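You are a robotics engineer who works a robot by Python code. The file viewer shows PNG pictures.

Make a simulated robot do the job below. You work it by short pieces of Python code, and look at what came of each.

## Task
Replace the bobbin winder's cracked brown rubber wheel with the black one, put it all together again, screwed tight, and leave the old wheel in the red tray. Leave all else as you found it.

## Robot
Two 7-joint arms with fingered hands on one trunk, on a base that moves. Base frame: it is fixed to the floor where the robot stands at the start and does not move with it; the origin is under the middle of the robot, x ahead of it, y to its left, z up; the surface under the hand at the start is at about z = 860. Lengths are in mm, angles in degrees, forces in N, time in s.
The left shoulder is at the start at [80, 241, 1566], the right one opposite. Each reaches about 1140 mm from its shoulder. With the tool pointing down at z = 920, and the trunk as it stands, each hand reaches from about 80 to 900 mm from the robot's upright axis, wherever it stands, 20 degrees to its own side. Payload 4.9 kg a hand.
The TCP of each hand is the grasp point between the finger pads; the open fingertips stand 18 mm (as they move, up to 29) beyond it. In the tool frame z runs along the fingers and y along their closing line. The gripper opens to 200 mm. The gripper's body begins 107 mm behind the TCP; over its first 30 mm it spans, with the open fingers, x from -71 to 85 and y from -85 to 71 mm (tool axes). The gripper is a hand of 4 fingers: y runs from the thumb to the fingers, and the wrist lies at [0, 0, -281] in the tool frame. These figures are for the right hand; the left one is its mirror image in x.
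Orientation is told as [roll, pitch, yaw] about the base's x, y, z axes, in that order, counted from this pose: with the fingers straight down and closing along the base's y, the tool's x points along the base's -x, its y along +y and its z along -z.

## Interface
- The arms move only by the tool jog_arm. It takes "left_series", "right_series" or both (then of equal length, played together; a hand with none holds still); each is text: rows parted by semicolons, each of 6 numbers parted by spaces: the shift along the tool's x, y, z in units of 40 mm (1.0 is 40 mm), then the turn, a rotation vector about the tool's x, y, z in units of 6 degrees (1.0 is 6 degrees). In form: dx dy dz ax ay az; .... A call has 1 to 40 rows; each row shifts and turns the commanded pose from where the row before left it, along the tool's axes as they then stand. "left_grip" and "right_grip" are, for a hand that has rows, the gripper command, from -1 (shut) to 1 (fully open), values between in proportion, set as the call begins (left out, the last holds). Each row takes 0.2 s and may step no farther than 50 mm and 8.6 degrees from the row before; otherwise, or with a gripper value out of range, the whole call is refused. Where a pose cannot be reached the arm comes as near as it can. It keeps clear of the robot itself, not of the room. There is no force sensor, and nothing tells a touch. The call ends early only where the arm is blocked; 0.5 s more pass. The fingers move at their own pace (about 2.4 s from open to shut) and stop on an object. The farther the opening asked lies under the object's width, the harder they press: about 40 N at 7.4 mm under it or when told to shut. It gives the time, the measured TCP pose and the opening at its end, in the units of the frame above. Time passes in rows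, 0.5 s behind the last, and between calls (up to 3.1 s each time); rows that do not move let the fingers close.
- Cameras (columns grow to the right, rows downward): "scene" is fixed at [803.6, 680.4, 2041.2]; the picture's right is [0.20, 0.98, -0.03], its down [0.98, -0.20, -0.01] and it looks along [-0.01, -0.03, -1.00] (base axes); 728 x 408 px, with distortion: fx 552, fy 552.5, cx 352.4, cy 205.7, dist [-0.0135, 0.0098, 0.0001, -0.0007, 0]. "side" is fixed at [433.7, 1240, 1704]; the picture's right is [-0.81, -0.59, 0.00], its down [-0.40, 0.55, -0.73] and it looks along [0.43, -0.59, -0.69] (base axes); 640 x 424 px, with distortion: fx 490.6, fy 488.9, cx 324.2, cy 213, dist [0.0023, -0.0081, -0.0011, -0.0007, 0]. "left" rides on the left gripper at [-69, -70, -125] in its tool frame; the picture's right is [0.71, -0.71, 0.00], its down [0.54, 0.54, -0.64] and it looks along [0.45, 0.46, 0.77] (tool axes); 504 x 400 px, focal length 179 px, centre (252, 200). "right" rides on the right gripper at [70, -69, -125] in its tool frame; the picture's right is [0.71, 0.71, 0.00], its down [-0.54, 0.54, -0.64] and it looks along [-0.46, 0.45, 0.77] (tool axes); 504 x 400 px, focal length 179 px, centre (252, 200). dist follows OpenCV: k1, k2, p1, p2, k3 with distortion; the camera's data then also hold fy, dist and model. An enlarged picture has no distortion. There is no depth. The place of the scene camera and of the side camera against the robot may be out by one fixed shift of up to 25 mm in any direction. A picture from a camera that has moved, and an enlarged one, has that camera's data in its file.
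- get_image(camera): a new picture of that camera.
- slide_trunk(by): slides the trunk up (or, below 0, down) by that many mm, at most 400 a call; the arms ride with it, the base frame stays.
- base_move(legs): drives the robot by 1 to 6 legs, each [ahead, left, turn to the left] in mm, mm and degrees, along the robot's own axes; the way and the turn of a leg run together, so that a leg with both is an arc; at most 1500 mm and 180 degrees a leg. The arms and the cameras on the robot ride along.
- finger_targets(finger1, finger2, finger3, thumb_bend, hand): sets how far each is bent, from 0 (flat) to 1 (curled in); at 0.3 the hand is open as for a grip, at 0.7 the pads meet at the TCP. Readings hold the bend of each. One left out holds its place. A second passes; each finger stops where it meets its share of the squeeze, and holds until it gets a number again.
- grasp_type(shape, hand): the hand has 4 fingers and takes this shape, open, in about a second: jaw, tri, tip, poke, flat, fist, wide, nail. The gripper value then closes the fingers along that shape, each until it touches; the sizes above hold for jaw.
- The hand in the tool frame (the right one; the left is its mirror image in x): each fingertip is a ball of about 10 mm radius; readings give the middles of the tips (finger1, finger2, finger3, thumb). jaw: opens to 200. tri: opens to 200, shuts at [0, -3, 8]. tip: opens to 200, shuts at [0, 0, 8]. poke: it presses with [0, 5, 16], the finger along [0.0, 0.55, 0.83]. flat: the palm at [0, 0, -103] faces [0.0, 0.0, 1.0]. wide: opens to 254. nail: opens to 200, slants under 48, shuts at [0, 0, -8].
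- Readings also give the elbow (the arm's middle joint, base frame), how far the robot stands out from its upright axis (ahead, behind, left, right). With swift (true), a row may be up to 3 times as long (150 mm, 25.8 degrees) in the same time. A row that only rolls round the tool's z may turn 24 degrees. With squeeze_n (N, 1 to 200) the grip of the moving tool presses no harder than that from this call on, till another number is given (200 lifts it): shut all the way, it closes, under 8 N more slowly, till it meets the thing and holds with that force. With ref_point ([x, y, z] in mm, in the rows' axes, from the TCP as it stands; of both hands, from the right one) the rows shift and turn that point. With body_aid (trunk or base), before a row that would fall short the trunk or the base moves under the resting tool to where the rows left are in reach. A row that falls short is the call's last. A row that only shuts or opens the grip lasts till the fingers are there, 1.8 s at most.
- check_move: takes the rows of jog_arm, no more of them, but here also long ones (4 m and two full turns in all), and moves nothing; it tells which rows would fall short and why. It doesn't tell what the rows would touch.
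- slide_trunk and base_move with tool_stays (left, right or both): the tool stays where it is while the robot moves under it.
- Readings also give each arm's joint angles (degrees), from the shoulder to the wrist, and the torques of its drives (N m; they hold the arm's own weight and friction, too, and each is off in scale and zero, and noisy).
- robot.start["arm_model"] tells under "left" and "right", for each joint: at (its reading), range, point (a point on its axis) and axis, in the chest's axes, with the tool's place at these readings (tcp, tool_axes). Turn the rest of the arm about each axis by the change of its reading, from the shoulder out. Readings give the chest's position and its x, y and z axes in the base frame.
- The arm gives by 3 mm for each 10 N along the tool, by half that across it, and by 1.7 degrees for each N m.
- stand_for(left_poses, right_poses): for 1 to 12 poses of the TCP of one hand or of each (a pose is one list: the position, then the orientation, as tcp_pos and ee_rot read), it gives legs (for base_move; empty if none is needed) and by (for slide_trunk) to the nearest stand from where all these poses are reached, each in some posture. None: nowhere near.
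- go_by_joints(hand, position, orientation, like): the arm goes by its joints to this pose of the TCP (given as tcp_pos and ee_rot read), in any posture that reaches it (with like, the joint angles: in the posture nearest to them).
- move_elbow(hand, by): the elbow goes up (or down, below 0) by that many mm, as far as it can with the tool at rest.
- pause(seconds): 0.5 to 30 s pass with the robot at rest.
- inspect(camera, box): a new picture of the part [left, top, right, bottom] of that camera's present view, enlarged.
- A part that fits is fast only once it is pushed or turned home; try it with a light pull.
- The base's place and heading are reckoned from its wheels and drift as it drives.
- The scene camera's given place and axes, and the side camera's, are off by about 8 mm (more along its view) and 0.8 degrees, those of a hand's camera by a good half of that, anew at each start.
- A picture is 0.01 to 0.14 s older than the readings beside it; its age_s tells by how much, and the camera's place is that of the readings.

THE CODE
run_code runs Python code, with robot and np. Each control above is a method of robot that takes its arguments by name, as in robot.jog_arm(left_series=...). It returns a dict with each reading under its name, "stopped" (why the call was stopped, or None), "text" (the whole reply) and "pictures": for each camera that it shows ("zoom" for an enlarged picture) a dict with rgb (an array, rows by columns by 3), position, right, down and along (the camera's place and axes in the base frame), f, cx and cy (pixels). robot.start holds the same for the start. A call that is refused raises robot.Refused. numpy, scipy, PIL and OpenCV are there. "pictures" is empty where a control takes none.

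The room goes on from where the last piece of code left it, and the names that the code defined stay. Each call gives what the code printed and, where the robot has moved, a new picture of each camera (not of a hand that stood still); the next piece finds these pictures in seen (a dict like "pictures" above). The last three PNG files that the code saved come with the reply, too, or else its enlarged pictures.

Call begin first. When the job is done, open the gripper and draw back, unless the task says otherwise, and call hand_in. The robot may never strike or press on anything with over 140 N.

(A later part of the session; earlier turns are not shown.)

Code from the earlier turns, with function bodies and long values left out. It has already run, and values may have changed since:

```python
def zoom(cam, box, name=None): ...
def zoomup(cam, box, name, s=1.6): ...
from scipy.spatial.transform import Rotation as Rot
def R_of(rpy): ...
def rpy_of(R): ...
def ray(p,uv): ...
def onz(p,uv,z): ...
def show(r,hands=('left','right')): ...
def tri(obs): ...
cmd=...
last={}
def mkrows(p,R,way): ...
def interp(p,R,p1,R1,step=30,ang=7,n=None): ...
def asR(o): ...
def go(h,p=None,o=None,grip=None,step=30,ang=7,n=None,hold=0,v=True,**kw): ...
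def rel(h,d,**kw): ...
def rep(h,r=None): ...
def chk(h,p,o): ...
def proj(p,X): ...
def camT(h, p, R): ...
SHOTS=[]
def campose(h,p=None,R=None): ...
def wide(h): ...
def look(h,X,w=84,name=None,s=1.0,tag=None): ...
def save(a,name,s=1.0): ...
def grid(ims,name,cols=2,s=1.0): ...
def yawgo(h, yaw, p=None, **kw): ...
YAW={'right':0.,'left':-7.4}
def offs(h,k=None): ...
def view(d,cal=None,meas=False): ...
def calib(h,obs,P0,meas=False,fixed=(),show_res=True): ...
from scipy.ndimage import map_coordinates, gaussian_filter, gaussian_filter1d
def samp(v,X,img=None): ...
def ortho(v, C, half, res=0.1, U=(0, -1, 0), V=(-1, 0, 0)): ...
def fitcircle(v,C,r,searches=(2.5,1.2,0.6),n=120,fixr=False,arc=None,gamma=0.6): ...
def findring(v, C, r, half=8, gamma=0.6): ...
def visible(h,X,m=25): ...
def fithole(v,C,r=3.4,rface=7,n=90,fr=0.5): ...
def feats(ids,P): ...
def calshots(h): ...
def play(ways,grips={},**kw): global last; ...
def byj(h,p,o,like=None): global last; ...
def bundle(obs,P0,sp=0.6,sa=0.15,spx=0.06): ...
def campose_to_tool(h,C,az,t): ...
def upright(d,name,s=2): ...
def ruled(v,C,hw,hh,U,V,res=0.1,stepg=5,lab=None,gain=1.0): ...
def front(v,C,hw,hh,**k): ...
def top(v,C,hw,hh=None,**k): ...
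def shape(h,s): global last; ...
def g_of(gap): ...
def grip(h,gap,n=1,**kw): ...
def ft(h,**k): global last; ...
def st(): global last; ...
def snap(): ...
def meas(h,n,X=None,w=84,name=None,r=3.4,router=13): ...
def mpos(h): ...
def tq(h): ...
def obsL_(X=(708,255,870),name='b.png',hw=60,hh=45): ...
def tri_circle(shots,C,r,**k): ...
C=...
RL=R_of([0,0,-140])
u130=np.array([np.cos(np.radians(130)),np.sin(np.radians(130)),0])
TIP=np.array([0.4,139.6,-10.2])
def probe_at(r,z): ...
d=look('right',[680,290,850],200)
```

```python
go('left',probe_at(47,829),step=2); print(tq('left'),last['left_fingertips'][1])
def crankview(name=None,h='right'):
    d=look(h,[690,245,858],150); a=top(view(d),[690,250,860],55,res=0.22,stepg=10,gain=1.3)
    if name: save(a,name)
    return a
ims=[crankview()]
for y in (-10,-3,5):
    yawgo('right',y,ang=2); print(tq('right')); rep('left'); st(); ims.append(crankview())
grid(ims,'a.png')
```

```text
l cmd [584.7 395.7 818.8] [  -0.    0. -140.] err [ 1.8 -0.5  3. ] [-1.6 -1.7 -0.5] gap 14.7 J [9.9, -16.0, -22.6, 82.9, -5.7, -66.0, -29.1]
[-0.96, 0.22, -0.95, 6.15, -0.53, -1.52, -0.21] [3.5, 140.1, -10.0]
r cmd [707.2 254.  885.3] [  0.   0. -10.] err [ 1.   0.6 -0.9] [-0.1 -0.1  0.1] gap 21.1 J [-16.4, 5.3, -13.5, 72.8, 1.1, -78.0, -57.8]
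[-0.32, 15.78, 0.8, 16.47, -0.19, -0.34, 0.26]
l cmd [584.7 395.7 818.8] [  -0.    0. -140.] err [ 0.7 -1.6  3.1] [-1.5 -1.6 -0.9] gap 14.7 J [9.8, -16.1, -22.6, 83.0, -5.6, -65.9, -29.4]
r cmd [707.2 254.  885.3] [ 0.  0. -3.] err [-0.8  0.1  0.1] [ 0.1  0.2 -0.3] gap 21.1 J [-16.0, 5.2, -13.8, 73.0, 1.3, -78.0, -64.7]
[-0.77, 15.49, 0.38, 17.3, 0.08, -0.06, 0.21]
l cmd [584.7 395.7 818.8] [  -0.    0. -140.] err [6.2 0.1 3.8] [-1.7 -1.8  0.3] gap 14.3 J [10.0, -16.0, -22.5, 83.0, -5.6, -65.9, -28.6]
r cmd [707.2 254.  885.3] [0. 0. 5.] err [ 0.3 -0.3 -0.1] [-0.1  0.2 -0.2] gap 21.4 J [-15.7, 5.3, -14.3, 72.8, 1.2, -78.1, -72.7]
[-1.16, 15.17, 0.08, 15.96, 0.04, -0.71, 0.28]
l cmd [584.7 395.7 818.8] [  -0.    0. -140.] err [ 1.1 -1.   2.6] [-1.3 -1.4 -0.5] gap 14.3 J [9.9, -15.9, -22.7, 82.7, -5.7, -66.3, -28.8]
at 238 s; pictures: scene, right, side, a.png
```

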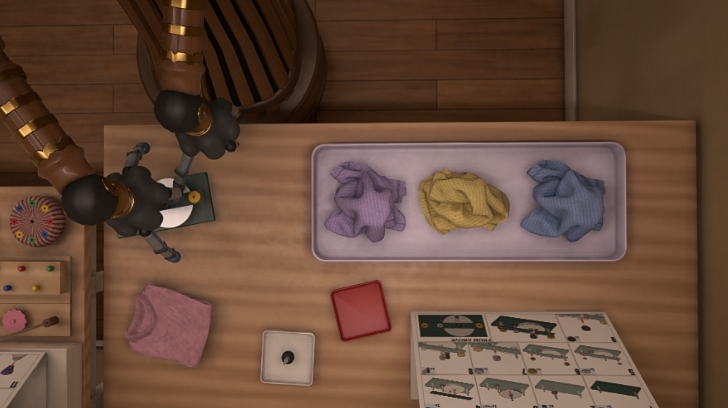

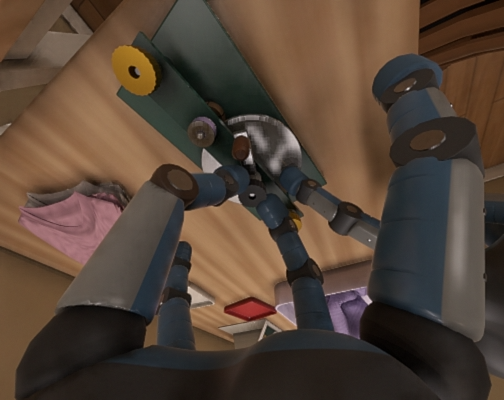

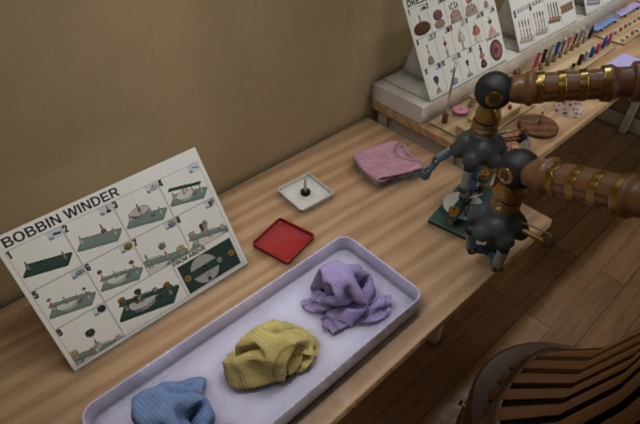

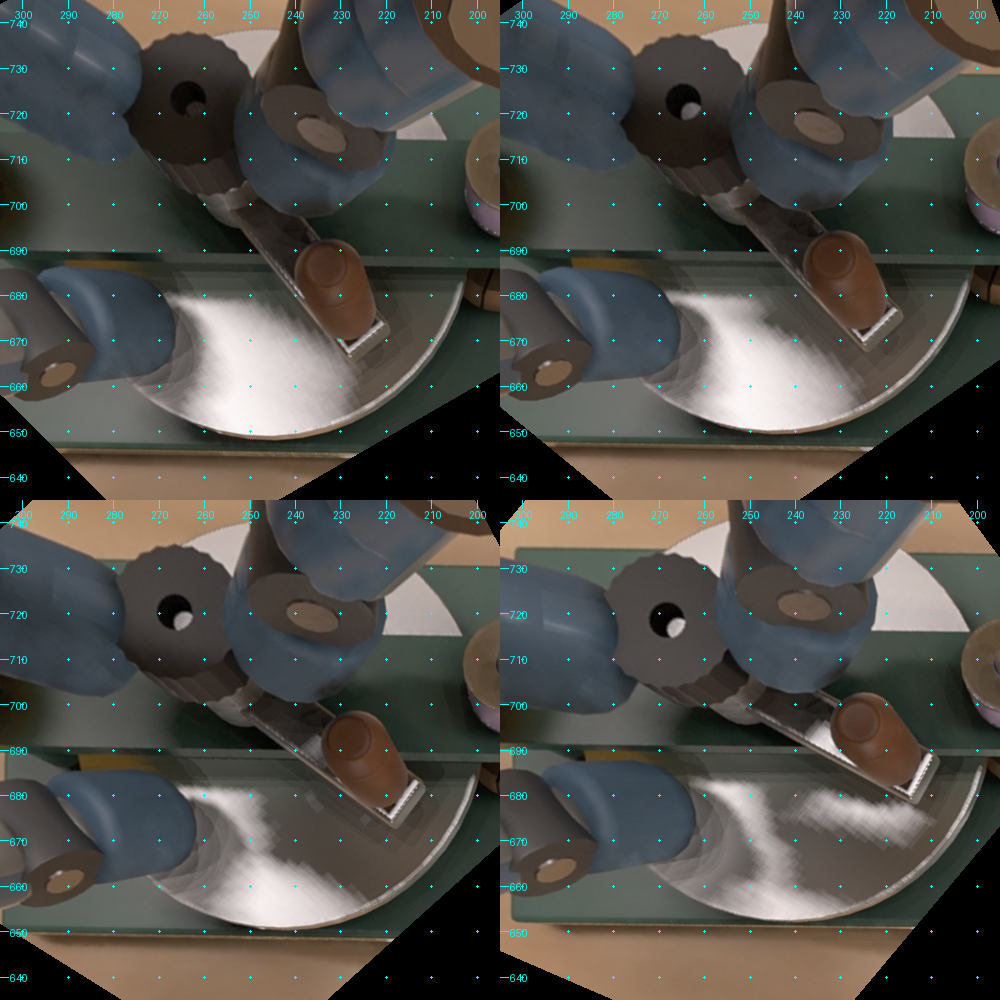

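```python
def hp(a,s=6,g=8):
    a=a.astype(np.float32).mean(2); b=gaussian_filter(a,s); return np.repeat(np.clip(128+g*(a-b)/(b+20)*128,0,255).astype(np.uint8)[...,None],3,2)
ss=SHOTS[-4:]
grid([hp(ortho(view(s),[680,245,830.5],35,0.16)) for s in ss],'a.png')
rw=[SHOTS[4],SHOTS[1]]+[s for s in SHOTS if s['hand']=='right'][-7:]
grid([top(view(s),[703,193,826],22,res=0.14,stepg=10,gain=1.8) for s in rw],'b.png',3)
print([round(rpy_of(s['cR'])[2]) for s in rw])
```

```text
[-45, 0, -30, -15, -15, -15, -10, -3, 5]
at 238 s; pictures: a.png, b.png
```

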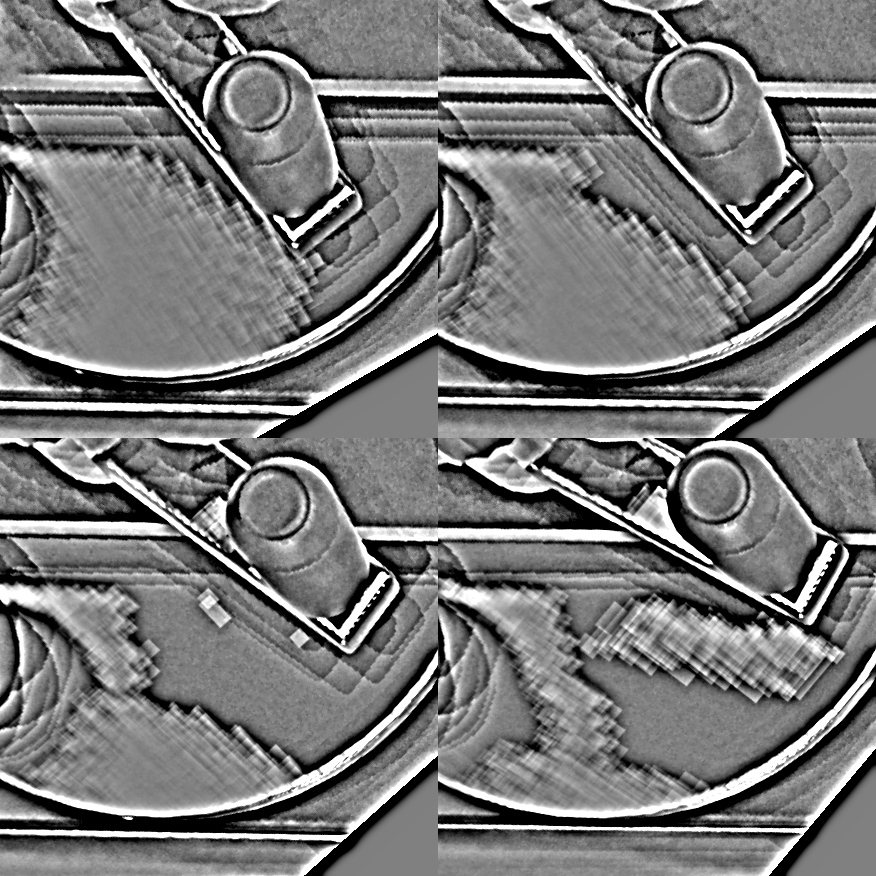

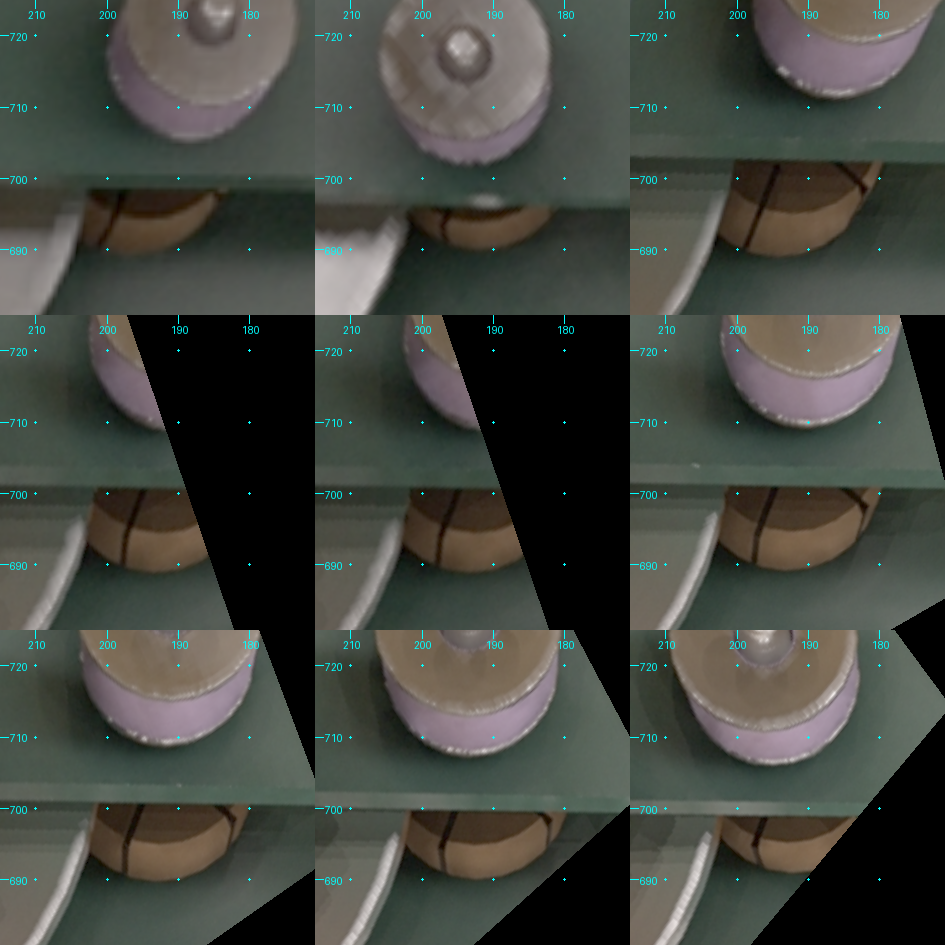

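```python
def tipw(h,i): return mpos(h)+R_of(last[h+'_ee_rot'])@np.array(last[h+'_fingertips'][i])
def both(tag=''):
    print(tag,'R yawerr %.1f'%((last['right_ee_rot'][2]-YAW['right']+180)%360-180),'tq7',tq('right')[6],'tips',last['right_fingertips'][1],last['right_fingertips'][3],'| L tip',last['left_fingertips'][1],tipw('left',1).round(1),'rot',last['left_ee_rot'],'tq',tq('left')[4:])
st(); both('now')
for y in (0,-5,-10,-15):
    yawgo('right',y,ang=5,v=False); both(y)
st(); st(); both('rest')
for y in (-10,-5):
    yawgo('right',y,ang=5,v=False); both(y)
crankview('a.png')
```

```text
now R yawerr -0.2 tq7 0.31 tips [1.2, 19.3, 6.6] [-0.3, -16.3, 6.9] | L tip [-2.5, 139.6, -11.3] [674.7 285.8 839.4] rot [2.3, 0.2, -139.9] tq [-1.13, -0.61, 0.5]
0 R yawerr 0.1 tq7 0.26 tips [2.3, 18.6, 7.1] [-0.3, -16.3, 6.9] | L tip [-2.2, 138.8, -9.9] [678.3 288.6 838.1] rot [2.4, 0.3, -139.5] tq [-0.21, -2.34, -0.47]
-5 R yawerr 0.2 tq7 0.28 tips [0.7, 19.5, 6.1] [-0.3, -16.3, 6.9] | L tip [4.8, 143.3, -12.4] [680.9 288.3 838.9] rot [2.0, 0.1, -140.1] tq [-0.63, -0.39, 0.24]
-10 R yawerr 0.2 tq7 0.31 tips [0.7, 19.5, 6.1] [-0.3, -16.3, 6.9] | L tip [-9.5, 139.2, -9.8] [671.5 284.  837.3] rot [2.3, 0.2, -139.4] tq [-0.43, -1.91, -0.24]
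-15 R yawerr 0.1 tq7 0.21 tips [-0.8, 18.5, 7.2] [-0.3, -16.3, 6.9] | L tip [7.6, 140.6, -11.1] [681.3 291.4 837.4] rot [2.1, 0.1, -140.5] tq [-0.36, -0.88, -0.13]
rest R yawerr 0.2 tq7 0.28 tips [-2.2, 19.3, 7.3] [-0.3, -16.3, 6.9] | L tip [3.3, 139.9, -8.7] [676.7 287.9 837.1] rot [2.3, 0.2, -140.5] tq [-1.27, -0.92, 0.4]
-10 R yawerr -0.3 tq7 0.32 tips [0.3, 18.7, 6.4] [-0.3, -16.3, 6.9] | L tip [-9.1, 141.7, -11.3] [673.1 282.6 836.7] rot [2.1, 0.2, -139.5] tq [-0.09, -1.5, -0.25]
-5 R yawerr 0.0 tq7 0.27 tips [2.2, 19.0, 6.1] [-0.3, -16.3, 6.9] | L tip [-6.4, 138.9, -9.8] [674.3 286.6 838.4] rot [2.3, 0.2, -139.4] tq [-0.63, -1.78, -0.18]
at 245 s; pictures: scene, right, side, a.png
```

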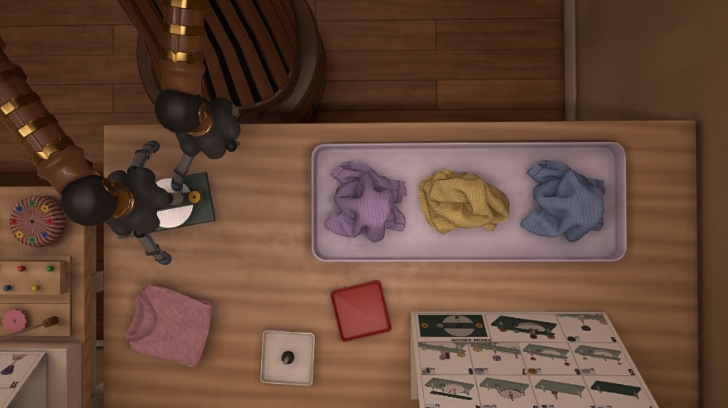

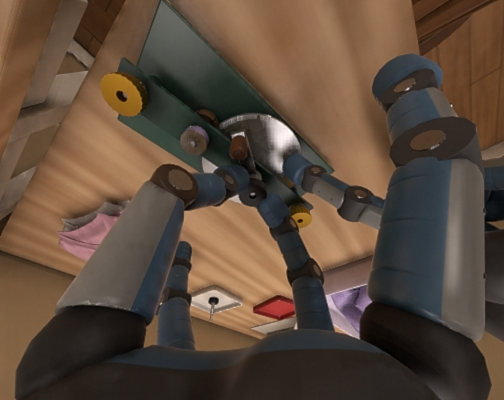

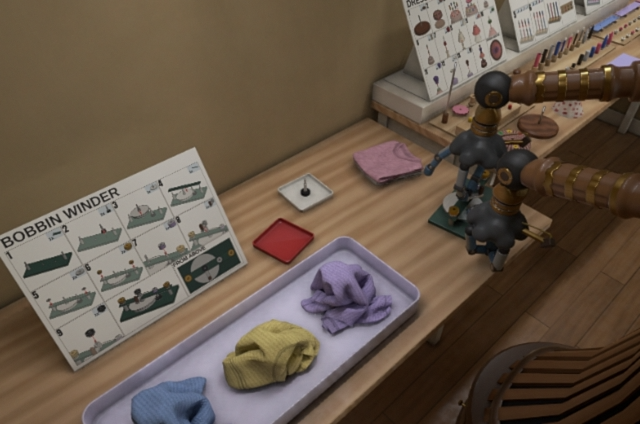

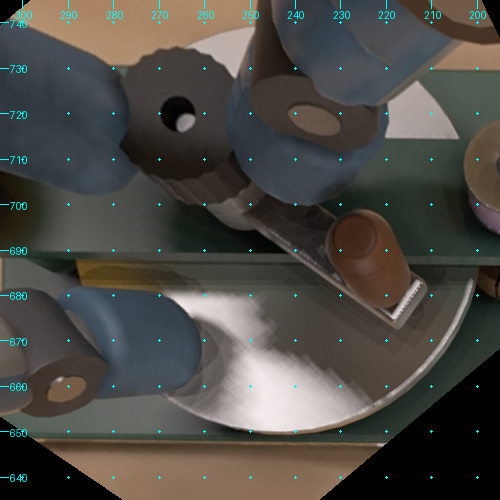

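```python
for z in (833,836,839,852):
    go('left',probe_at(46,z),step=3,v=False); both(z); st(); both(z)
st(); both('free')
yawgo('right',-15,ang=5); meas('right','black')
print(last['left_bend'],last['left_fingertips'])
```

```text
833 R yawerr 0.0 tq7 0.25 tips [0.7, 19.3, 7.4] [-0.3, -16.3, 6.9] | L tip [-1.7, 140.1, -10.1] [676.9 286.7 838.6] rot [1.4, 0.2, -139.8] tq [-0.09, -1.66, -0.25]
833 R yawerr 0.0 tq7 0.23 tips [0.7, 19.3, 7.4] [-0.3, -16.3, 6.9] | L tip [-6.1, 137.5, -8.4] [670.5 286.1 837.7] rot [1.7, 0.0, -139.7] tq [-0.56, -0.46, 0.29]
836 R yawerr 0.1 tq7 0.24 tips [0.3, 19.1, 6.8] [-0.3, -16.3, 6.9] | L tip [0.9, 142.6, -11.8] [678.1 286.  837.1] rot [0.3, 0.1, -140.1] tq [-0.01, -0.65, 0.0]
836 R yawerr 0.1 tq7 0.33 tips [0.3, 19.1, 6.8] [-0.3, -16.3, 6.9] | L tip [-7.4, 136.1, -9.4] [668.1 283.4 838.2] rot [1.0, 0.0, -139.9] tq [-0.75, -0.85, 0.22]
839 R yawerr 0.0 tq7 0.28 tips [0.3, 19.1, 6.8] [-0.3, -16.3, 6.9] | L tip [-1.0, 138.8, -9.7] [674.7 287.8 838.8] rot [0.0, 0.2, -140.0] tq [-0.02, -0.65, -0.18]
839 R yawerr 0.0 tq7 0.28 tips [0.3, 19.1, 6.8] [-0.3, -16.3, 6.9] | L tip [-0.8, 140.7, -10.0] [674.5 284.8 839.1] rot [0.2, 0.0, -140.1] tq [-0.07, -0.38, 0.06]
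852 R yawerr 0.0 tq7 0.3 tips [0.3, 19.1, 6.8] [-0.3, -16.3, 6.9] | L tip [-0.6, 140.5, -10.2] [675.1 285.8 849.7] rot [-0.1, 0.0, -140.0] tq [-0.12, -0.31, -0.03]
852 R yawerr 0.0 tq7 0.28 tips [0.3, 19.1, 6.8] [-0.3, -16.3, 6.9] | L tip [-0.6, 140.5, -10.2] [675.1 285.8 849.3] rot [-0.2, 0.0, -140.0] tq [0.04, -0.28, -0.02]
free R yawerr 0.0 tq7 0.3 tips [0.3, 19.1, 6.8] [-0.3, -16.3, 6.9] | L tip [-0.6, 140.5, -10.2] [675.1 285.8 849.3] rot [-0.2, 0.0, -140.0] tq [-0.03, -0.31, -0.05]
r cmd [707.2 254.  885.3] [  0.   0. -15.] err [ 0.   0.4 -1.2] [-0.1  0.2  0.1] gap 21.4 J [-16.5, 5.4, -13.4, 72.8, 1.2, -78.3, -52.8]
black seen-known [-1.37 -0.24] r 3.25 mad 0.05
[1.0, 0.01, 1.0, 1.0] [[15.5, 1.7, -102.1], [-0.6, 140.5, -10.2], [-16.1, -2.9, -60.8], [0.0, -5.0, -77.1]]
at 252 s; pictures: scene, right, left, side, 409_zoom.png
```

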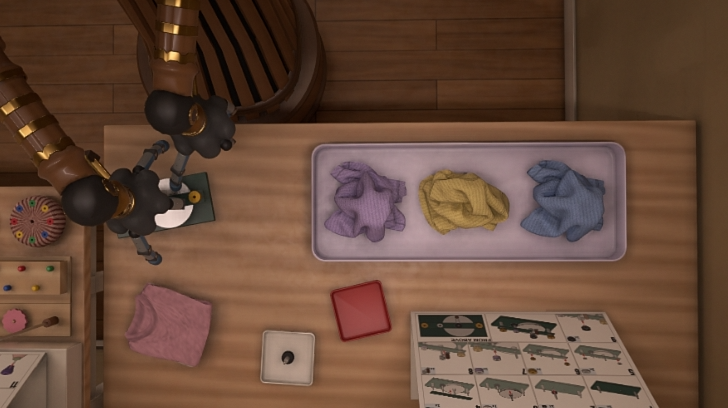

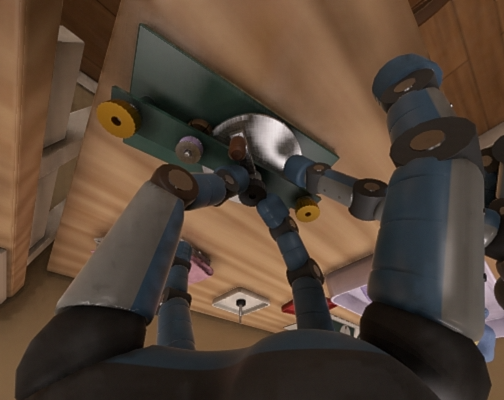

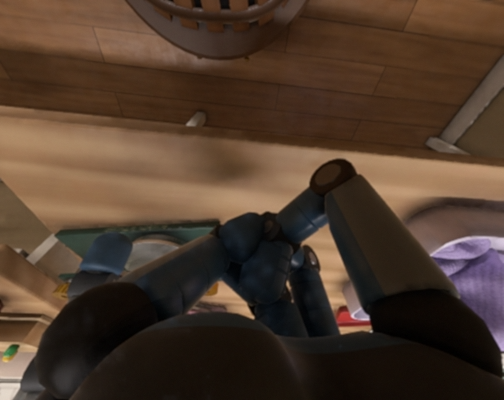

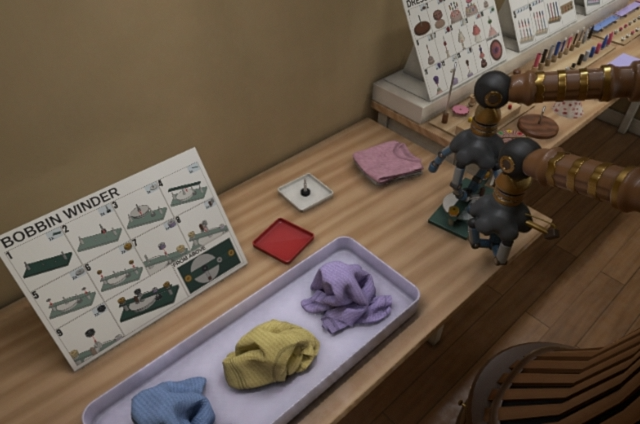

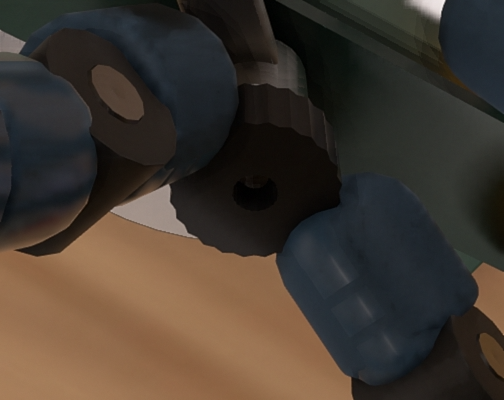

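```python
go('left',probe_at(150,856),step=15); go('left',probe_at(150,900),step=15)
ft('left',finger2=0.3); st(); st(); TIP=np.array(last['left_fingertips'][1]); print(TIP,last['left_bend'])
def tiltR(az,t,yaw):
    a=np.radians(az); return Rot.from_rotvec(np.array([np.sin(a),-np.cos(a),0])*np.radians(t)).as_matrix()@R_of([0,0,yaw])
RL=tiltR(-50,12,-140)
go('left',probe_at(140,850),RL,step=15); print(tipw('left',1))
def Lrep(tag):
    a=np.degrees(Rot.from_matrix(cmd['left'][1].T@R_of(last['left_ee_rot'])).as_rotvec())
    print(tag,'tip',last['left_fingertips'][1],tipw('left',1).round(1),'rot(tool)',a.round(1),'tq',tq('left')[3:])
for z in (825,819,816,813,810,807,804):
    go('left',probe_at(140,z),step=4,v=False); Lrep(z)
    if tipw('left',1)[2]-z>7: break
for i in range(4): st(); Lrep('rest')
zoomup('side',[430,150,560,270],'a.png')
```

```text
l cmd [518.5 474.6 845.8] [  -0.    0. -140.] err [2.  0.7 0.2] [-0.   0.  -0.1] gap 15.1 J [10.1, -27.1, -12.3, 94.8, -6.0, -68.2, -39.5]
l cmd [518.5 474.6 889.8] [  -0.    0. -140.] err [-1.7  0.1 -0.4] [0.1 0.1 0. ] gap 15.1 J [9.5, -29.4, -12.2, 102.7, -6.3, -73.9, -39.6]
l gap 15.1 [1.0, 0.29, 1.0, 1.0] [[15.5, 1.7, -102.1], [-0.6, 111.8, 6.8], [-15.6, -3.8, -62.3], [0.0, -5.0, -77.1]]
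[  0.7 109.9   8.5] [1.0, 0.3, 1.0, 1.0]
l cmd [544.2 443.5 835.5] [  12.    0. -140.] err [-0.  -0.4  1.1] [ 0.1 -0.  -0.1] gap 15.2 J [8.5, -27.6, -9.9, 92.6, 4.0, -56.6, -44.6]
[614.82 359.69 850.95]
825 tip [0.7, 109.9, 8.5] [614.3 359.7 825.2] rot(tool) [0.1 0.1 0. ] tq [10.64, 0.3, 0.03, -0.17]
819 tip [0.7, 109.9, 8.5] [615.7 359.7 818.5] rot(tool) [0.1 0.1 0.1] tq [9.39, 0.27, 0.14, -0.11]
816 tip [0.7, 109.9, 8.5] [613.9 359.7 814.9] rot(tool) [0.1 0.1 0. ] tq [9.93, 0.21, 0.15, 0.02]
813 tip [0.7, 109.9, 8.5] [615.1 360.5 812.9] rot(tool) [0.1 0.1 0. ] tq [9.95, 0.17, -0.02, -0.03]
810 tip [0.7, 109.9, 8.5] [615.4 361.1 808.7] rot(tool) [0.1 0.1 0. ] tq [9.8, 0.16, -0.1, 0.07]
807 tip [-0.1, 111.3, 7.8] [615.7 358.8 809.8] rot(tool) [-0.1  0.1  0.1] tq [10.23, 0.17, 0.12, -0.02]
804 tip [0.5, 109.9, 7.9] [615.5 358.9 807.1] rot(tool) [-0.6  0.2  0.2] tq [7.74, -0.28, -0.33, 0.0]
rest tip [0.5, 110.0, 8.8] [616.2 359.3 807. ] rot(tool) [-0.8  0.2  0.1] tq [7.24, -0.06, -0.48, -0.04]
rest tip [0.2, 110.2, 8.4] [615.9 359.1 806.8] rot(tool) [-0.8  0.2  0. ] tq [7.98, 0.05, -0.21, -0.04]
rest tip [0.9, 112.8, 6.1] [616.3 357.9 809. ] rot(tool) [-0.2  0.1  0.1] tq [9.1, 0.05, -0.4, 0.0]
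rest tip [-1.2, 108.8, 11.1] [614.4 357.7 806.4] rot(tool) [-1.   0.2 -0.1] tq [7.06, -0.37, -0.93, -0.16]
at 266 s; pictures: scene, left, side, a.png
```

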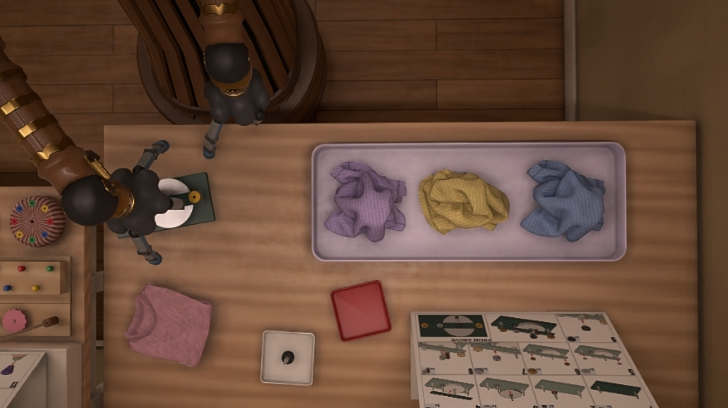

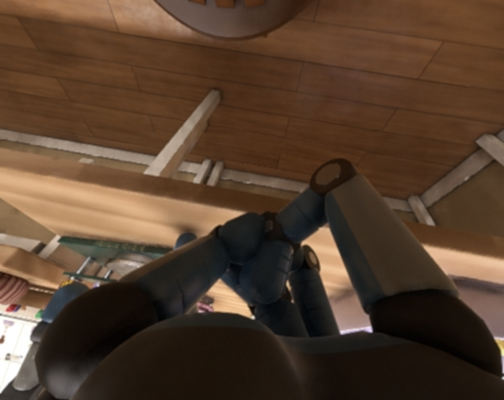

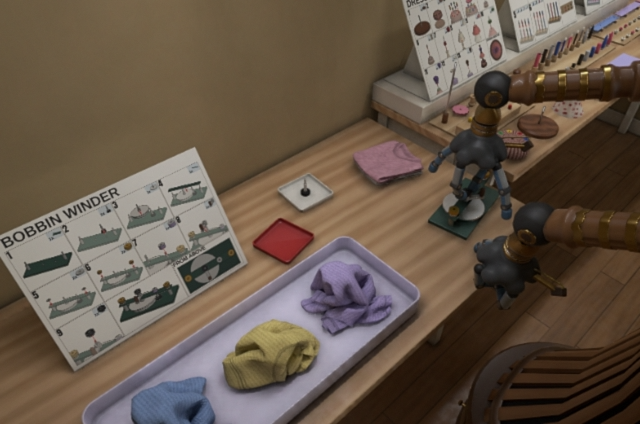

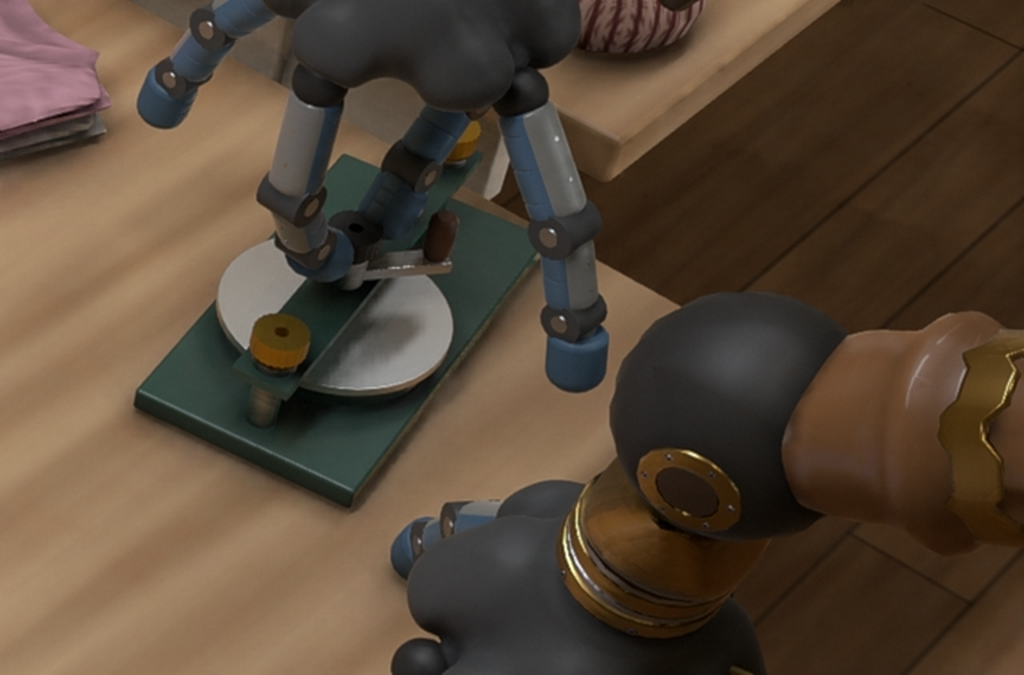

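```python
go('left',probe_at(150,830),step=8,v=False); go('left',probe_at(200,900),step=15)
shape('left','jaw'); 
for i in range(8): st()
print(last['left_fingertips'],last['left_bend'])
TIP=np.array([0,110,8.]); RL=tiltR(-50,-6,-140)
go('left',probe_at(190,850),RL,step=15); print([tipw('left',i).round() for i in range(4)])
for z in (820,813,810,807,804,801):
    go('left',probe_at(190,z),step=5,v=False); Lrep(z)
for i in range(6): st(); Lrep('rest')
print([tipw('left',i).round() for i in range(4)])
go('left',probe_at(190,850),step=8)
```

```text
l cmd [505.7 489.5 885.5] [  12.    0. -140.] err [ 0.9 -1.2  0. ] [ 0.1 -0.   0. ] gap 15.5 J [7.2, -35.5, -3.7, 104.5, 7.3, -61.0, -50.0]
[[-109.4, -0.3, 8.2], [0.0, 109.8, 8.2], [109.3, -0.7, 7.9], [0.3, -110.6, 7.5]] [0.3, 0.3, 0.3, 0.3]
l cmd [513.1 481.7 869.5] [  -6.   -0. -140.] err [ 1.3 -1.8  0.7] [-0.1  0.1 -0.1] gap 199.6 J [9.3, -26.2, -14.1, 97.4, -10.3, -76.8, -36.1]
[array([430., 411., 862.]), array([584., 397., 851.]), array([597., 551., 862.]), array([444., 565., 874.])]
820 tip [0.0, 109.8, 8.2] [582.5 397.9 819.9] rot(tool) [ 0.  -0.2  0.1] tq [10.06, -0.18, -0.45, 0.0]
813 tip [0.0, 109.8, 8.2] [582.2 396.8 811.9] rot(tool) [ 0.  -0.2  0.1] tq [10.47, -0.07, -0.54, -0.09]
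810 tip [0.0, 109.8, 8.2] [583.5 398.1 810.7] rot(tool) [-0.1 -0.2  0.1] tq [9.69, -0.21, -0.42, -0.03]
807 tip [0.0, 109.8, 8.2] [583.9 398.1 809. ] rot(tool) [-0.4 -0.2  0. ] tq [8.99, -0.09, -0.45, 0.02]
804 tip [0.0, 109.8, 8.2] [583.3 397.3 808.5] rot(tool) [-1.3 -0.2  0. ] tq [8.82, -0.08, -0.32, -0.01]
801 tip [-0.3, 109.9, 6.3] [582.2 396.5 810. ] rot(tool) [-1.8 -0.1  0.2] tq [6.42, -0.2, -0.37, 0.06]
rest tip [-0.2, 110.6, 8.0] [582.5 396.1 808.8] rot(tool) [-2.  -0.1  0.3] tq [7.67, -0.06, -0.19, -0.03]
rest tip [-0.3, 110.3, 9.7] [582.4 396.3 807.5] rot(tool) [-2.1 -0.1  0.3] tq [7.16, -0.23, -0.26, 0.03]
rest tip [0.1, 110.2, 7.7] [582.8 396.4 809. ] rot(tool) [-2.  -0.1  0.2] tq [6.84, -0.46, -0.44, 0.11]
rest tip [0.1, 110.2, 7.7] [582.8 396.4 808.9] rot(tool) [-1.9 -0.1  0.2] tq [7.34, -0.43, -0.37, 0.11]
rest tip [0.1, 110.2, 7.7] [582.9 396.4 809.1] rot(tool) [-2.   0.   0.2] tq [7.46, -0.38, -0.45, 0.14]
rest tip [0.4, 110.5, 8.7] [584.3 397.1 808.2] rot(tool) [-2.2 -0.1  0.3] tq [6.81, -0.19, -0.29, 0.09]
[array([429., 412., 816.]), array([584., 397., 808.]), array([597., 552., 816.]), array([443., 567., 824.])]
l cmd [513.1 481.7 869.5] [  -6.   -0. -140.] err [ 0.  -0.4  0.5] [-0.1  0.2 -0. ] gap 199.4 J [9.8, -26.3, -14.2, 97.5, -10.2, -76.8, -36.5]
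at 285 s; pictures: scene, left, side
```

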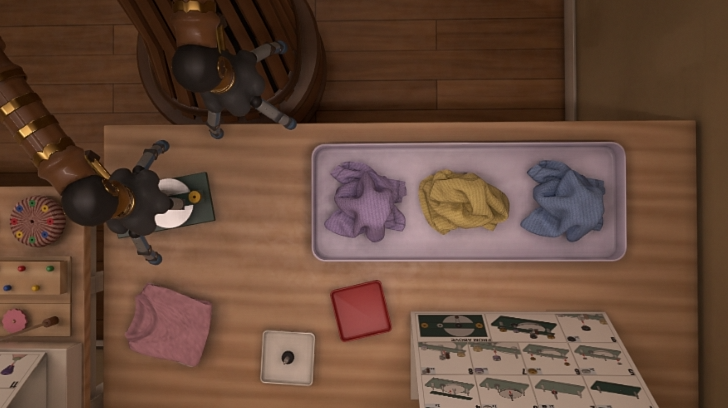

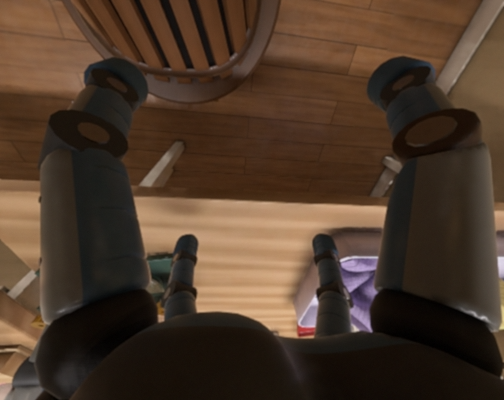

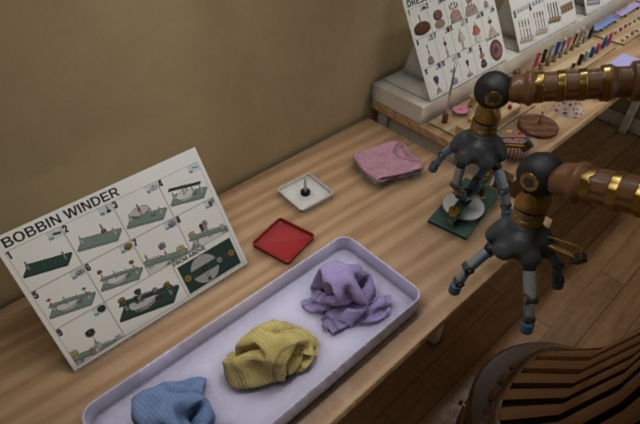

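```python
RL=tiltR(-50,7,-140)
go('left',probe_at(170,865),RL,step=15); print(chk('left',probe_at(45,832),RL))
go('left',probe_at(80,860),step=15); go('left',probe_at(45,856),step=8)
print([tipw('left',i).round() for i in range(4)])
for z in (843,839,835,831):
    go('left',probe_at(45+max(0,(839-z))*0.2,z),step=4,v=False); Lrep(z)
for i in range(3): st(); Lrep('rest')
print([tipw('left',i).round() for i in range(4)])
zoomup('side',[410,150,540,270],'a.png'); crankview('b.png')
```

```text
l cmd [524.9 467.6 859.5] [   7.   -0. -140.] err [ 1.1 -1.4  1. ] [ 0.   0.1 -0.1] gap 199.4 J [9.1, -29.7, -9.5, 98.1, 0.1, -63.8, -43.6]
every row is in reach
left fingertips at the last pose, as now bent (base frame): [[522.0, 300.0, 818.0], [676.0, 287.0, 832.0], [690.0, 441.0, 818.0], [536.0, 455.0, 805.0]]
l cmd [582.8 398.7 854.5] [   7.   -0. -140.] err [ 0.9 -0.5 -2.2] [-0.1  0.2 -0.2] gap 199.4 J [9.6, -20.8, -18.8, 90.9, -2.8, -65.5, -33.8]
l cmd [605.3 371.9 850.5] [   7.   -0. -140.] err [-0.1  0.3 -0. ] [-0.1  0.2 -0.2] gap 199.4 J [9.3, -16.7, -22.5, 87.4, -3.0, -65.9, -29.5]
[array([522., 302., 843.]), array([676., 288., 855.]), array([689., 442., 842.]), array([536., 456., 830.])]
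843 tip [0.4, 109.8, 8.4] [675.6 287.7 842.4] rot(tool) [ 0.1 -0.2  0.2] tq [9.89, 0.1, -0.17, -0.07]
839 tip [-0.2, 111.5, 8.3] [677.3 285.5 838.3] rot(tool) [-0.2 -0.1  0.2] tq [10.41, -0.02, -0.26, 0.05]
835 tip [-1.1, 111.0, 8.0] [675.2 286.2 837.3] rot(tool) [-0.9 -0.1  0.2] tq [8.87, -0.21, -0.34, 0.01]
831 tip [-0.3, 112.2, 7.2] [676.  284.8 838.5] rot(tool) [-2.  -0.1  0.3] tq [7.02, -0.41, -0.61, 0.07]
rest tip [-0.4, 110.4, 7.9] [675.1 285.6 837.8] rot(tool) [-2.1 -0.   0.3] tq [6.25, -0.67, -0.75, 0.09]
rest tip [-0.4, 110.4, 7.9] [676.8 286.5 837.6] rot(tool) [-2.1 -0.   0.3] tq [6.08, -0.76, -1.13, 0.09]
rest tip [-0.4, 110.4, 7.9] [676.8 286.4 837.3] rot(tool) [-2.  -0.   0.3] tq [5.81, -0.83, -1.2, 0.08]
[array([523., 301., 820.]), array([677., 286., 837.]), array([691., 441., 820.]), array([538., 455., 803.])]
at 295 s; pictures: scene, left, side, a.png, b.png
```

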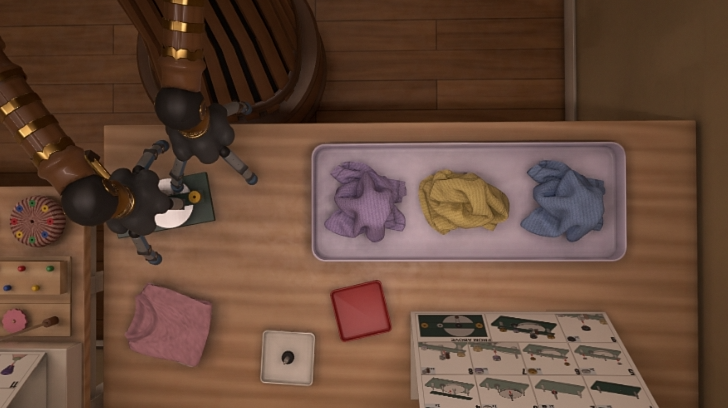

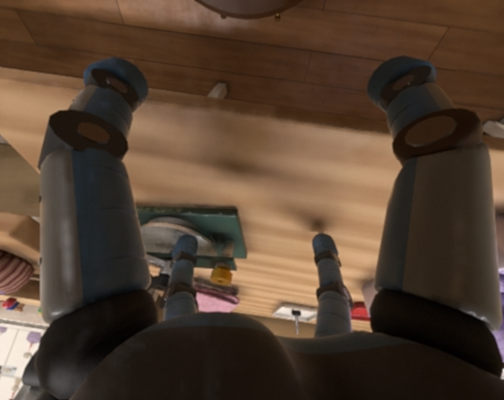

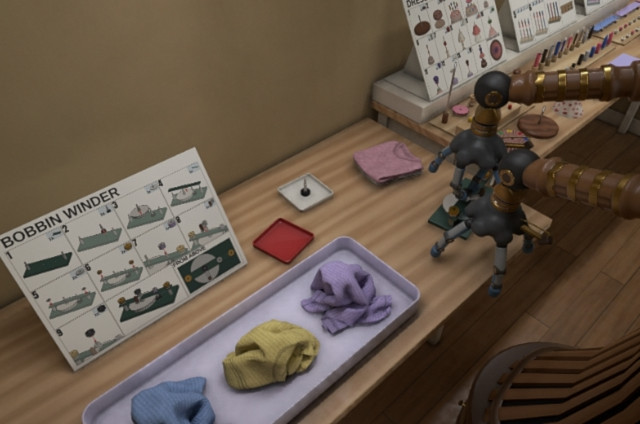

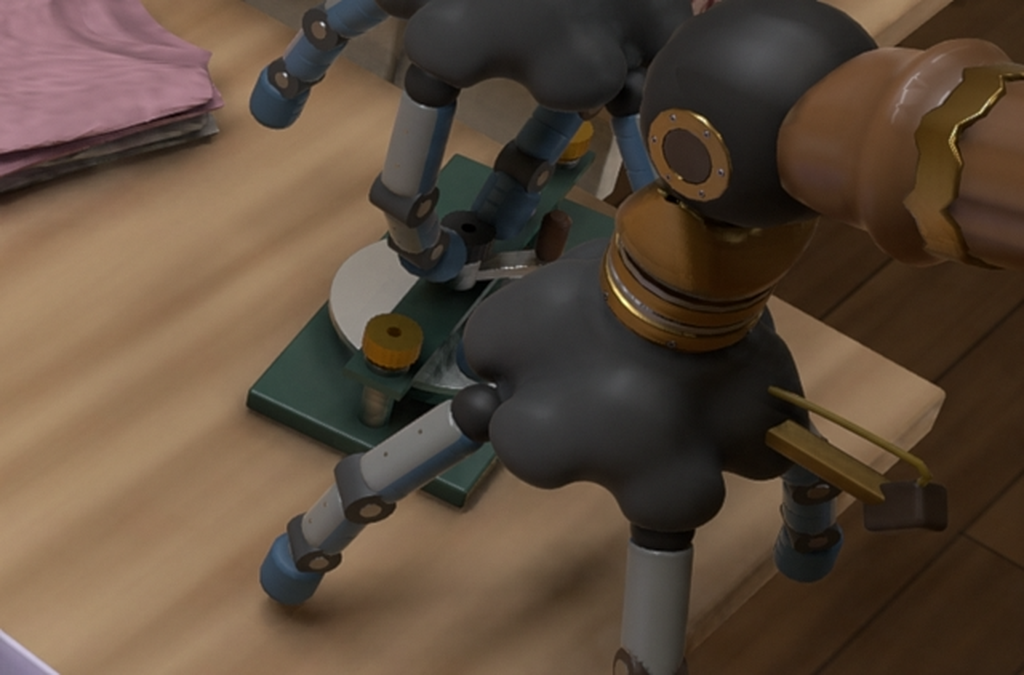

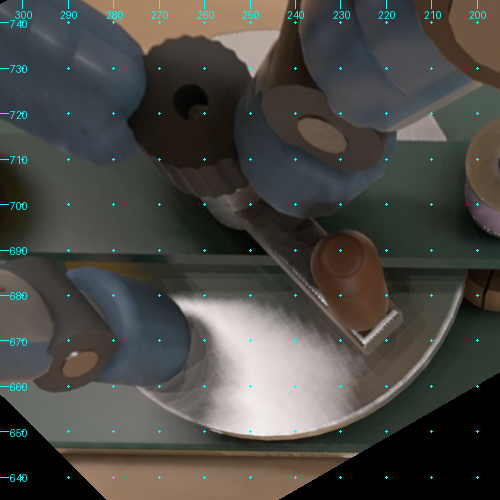

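```python
ims=[crankview()]
for y in (-10,-4,5):
    yawgo('right',y,ang=3,v=False); both(y); ims.append(crankview())
grid(ims,'a.png')
```

```text
-10 R yawerr 0.1 tq7 0.23 tips [-2.3, 18.3, 7.1] [-0.3, -16.3, 6.9] | L tip [-0.2, 110.2, 8.3] [676.9 286.5 837.3] rot [9.1, 0.0, -140.3] tq [-0.77, -1.24, 0.14]
-4 R yawerr 0.1 tq7 0.21 tips [-2.9, 19.8, 7.2] [-0.3, -16.3, 6.9] | L tip [-0.2, 110.2, 8.3] [677.3 286.7 837.4] rot [9.1, 0.1, -140.2] tq [-1.02, -1.36, 0.16]
5 R yawerr -0.4 tq7 0.23 tips [-0.2, 19.2, 6.9] [-0.3, -16.3, 6.9] | L tip [0.0, 110.5, 7.2] [677.8 286.1 838.7] rot [9.2, 0.1, -140.3] tq [-0.98, -1.52, 0.12]
at 298 s; pictures: scene, right, side, a.png
```

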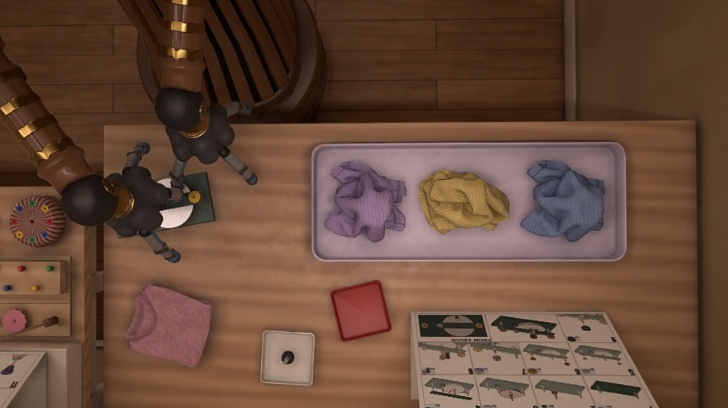

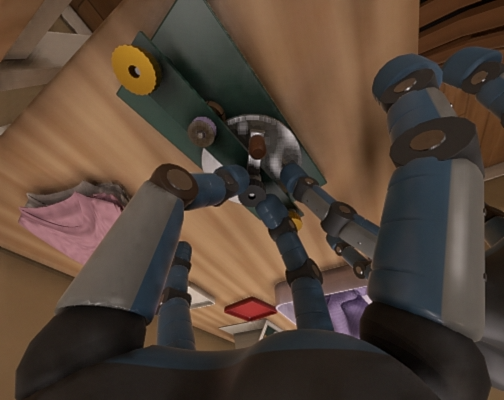

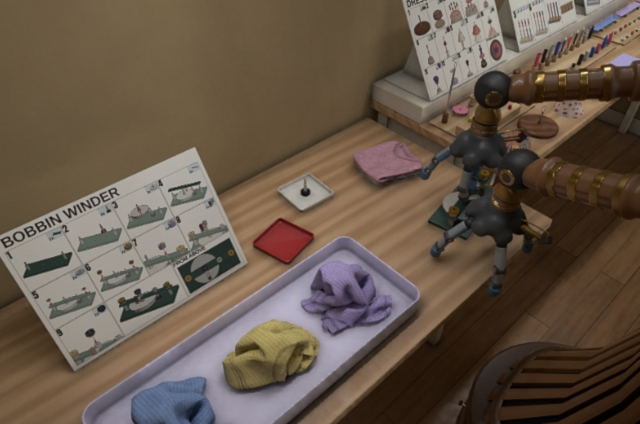

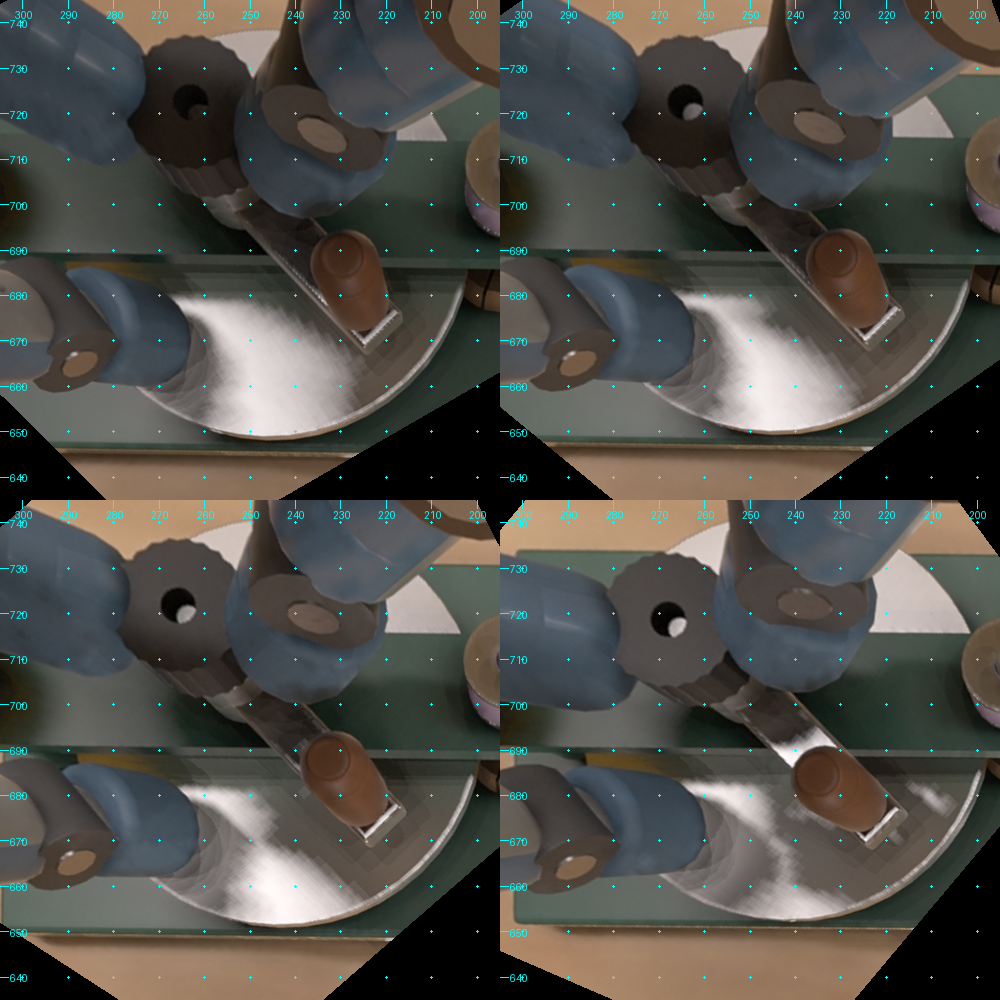

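```python
for y in (30,55,75,90):
    yawgo('right',y,ang=6,v=False); both(y); rep('right')
a1=crankview()
grip('right',34,2); st(); print(last['right_fingertips']); a2=crankview()
yawgo('right',-10,ang=12); st(); f=meas('right','black'); f2=meas('right','nutL'); a3=crankview()
zs=zoom('side',[450,160,510,220])['rgb']
grid([a1,a2,a3,zs],'a.png')
```

```text
30 R yawerr 0.2 tq7 0.2 tips [0.0, 19.1, 6.6] [-0.3, -16.3, 6.9] | L tip [0.2, 109.3, 7.4] [677.  287.4 838.9] rot [9.3, 0.1, -140.3] tq [-0.98, -1.43, 0.13]
r cmd [707.2 254.  885.3] [ 0.  0. 30.] err [1.6 0.4 0.7] [-0.1  0.   0.2] gap 21.1 J [-14.2, 5.3, -15.9, 72.8, 1.5, -77.9, -97.9]
55 R yawerr 0.3 tq7 0.23 tips [0.0, 19.1, 6.6] [-0.3, -16.3, 6.9] | L tip [0.2, 109.3, 7.4] [677.2 287.4 838.9] rot [9.3, 0.1, -140.3] tq [-0.96, -1.31, 0.09]
r cmd [707.2 254.  885.3] [ 0.  0. 55.] err [1.6 0.8 0.8] [ 0.  -0.1  0.3] gap 21.1 J [-13.1, 5.4, -17.3, 72.9, 1.5, -77.9, -122.7]
75 R yawerr 0.2 tq7 0.27 tips [0.0, 19.1, 6.6] [-0.3, -16.3, 6.9] | L tip [0.2, 109.3, 7.4] [676.9 287.5 838.4] rot [9.2, 0.1, -140.3] tq [-0.95, -1.19, 0.16]
r cmd [707.2 254.  885.3] [ 0.  0. 75.] err [ 0.4  0.6 -0.3] [0.  0.  0.2] gap 21.1 J [-12.1, 5.5, -18.4, 72.8, 1.6, -77.9, -142.6]
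90 R yawerr 0.2 tq7 0.27 tips [0.0, 19.1, 6.6] [-0.3, -16.3, 6.9] | L tip [-0.1, 110.6, 8.2] [677.2 286.8 838.7] rot [9.3, 0.1, -140.3] tq [-0.88, -1.19, 0.18]
r cmd [707.2 254.  885.3] [ 0.  0. 90.] err [ 0.4  1.  -0.2] [-0.2 -0.1  0.2] gap 21.2 J [-11.4, 5.5, -19.4, 72.7, 1.6, -77.9, -157.3]
r gap 34.6 [0.0, 0.63, 0.0, 0.63] [[144.7, -0.1, -11.3], [0.6, 26.9, 8.2], [-146.4, 0.2, -13.3], [0.2, -27.2, 7.7]]
[[144.7, -0.1, -11.3], [0.6, 26.9, 8.2], [-146.4, 0.2, -13.3], [0.2, -27.2, 7.7]]
r cmd [707.2 254.  885.3] [  0.   0. -10.] err [ 0.8  0.4 -1.9] [-0.  -0.1  0. ] gap 34.3 J [-15.8, 5.2, -14.1, 72.8, 1.2, -77.7, -58.0]
black seen-known [-1.67 -0.18] r 3.38 mad 0.08
nutL seen-known [-1.53 -0.92] r 3.32 mad 0.01
at 308 s; pictures: scene, right, side, a.png
```

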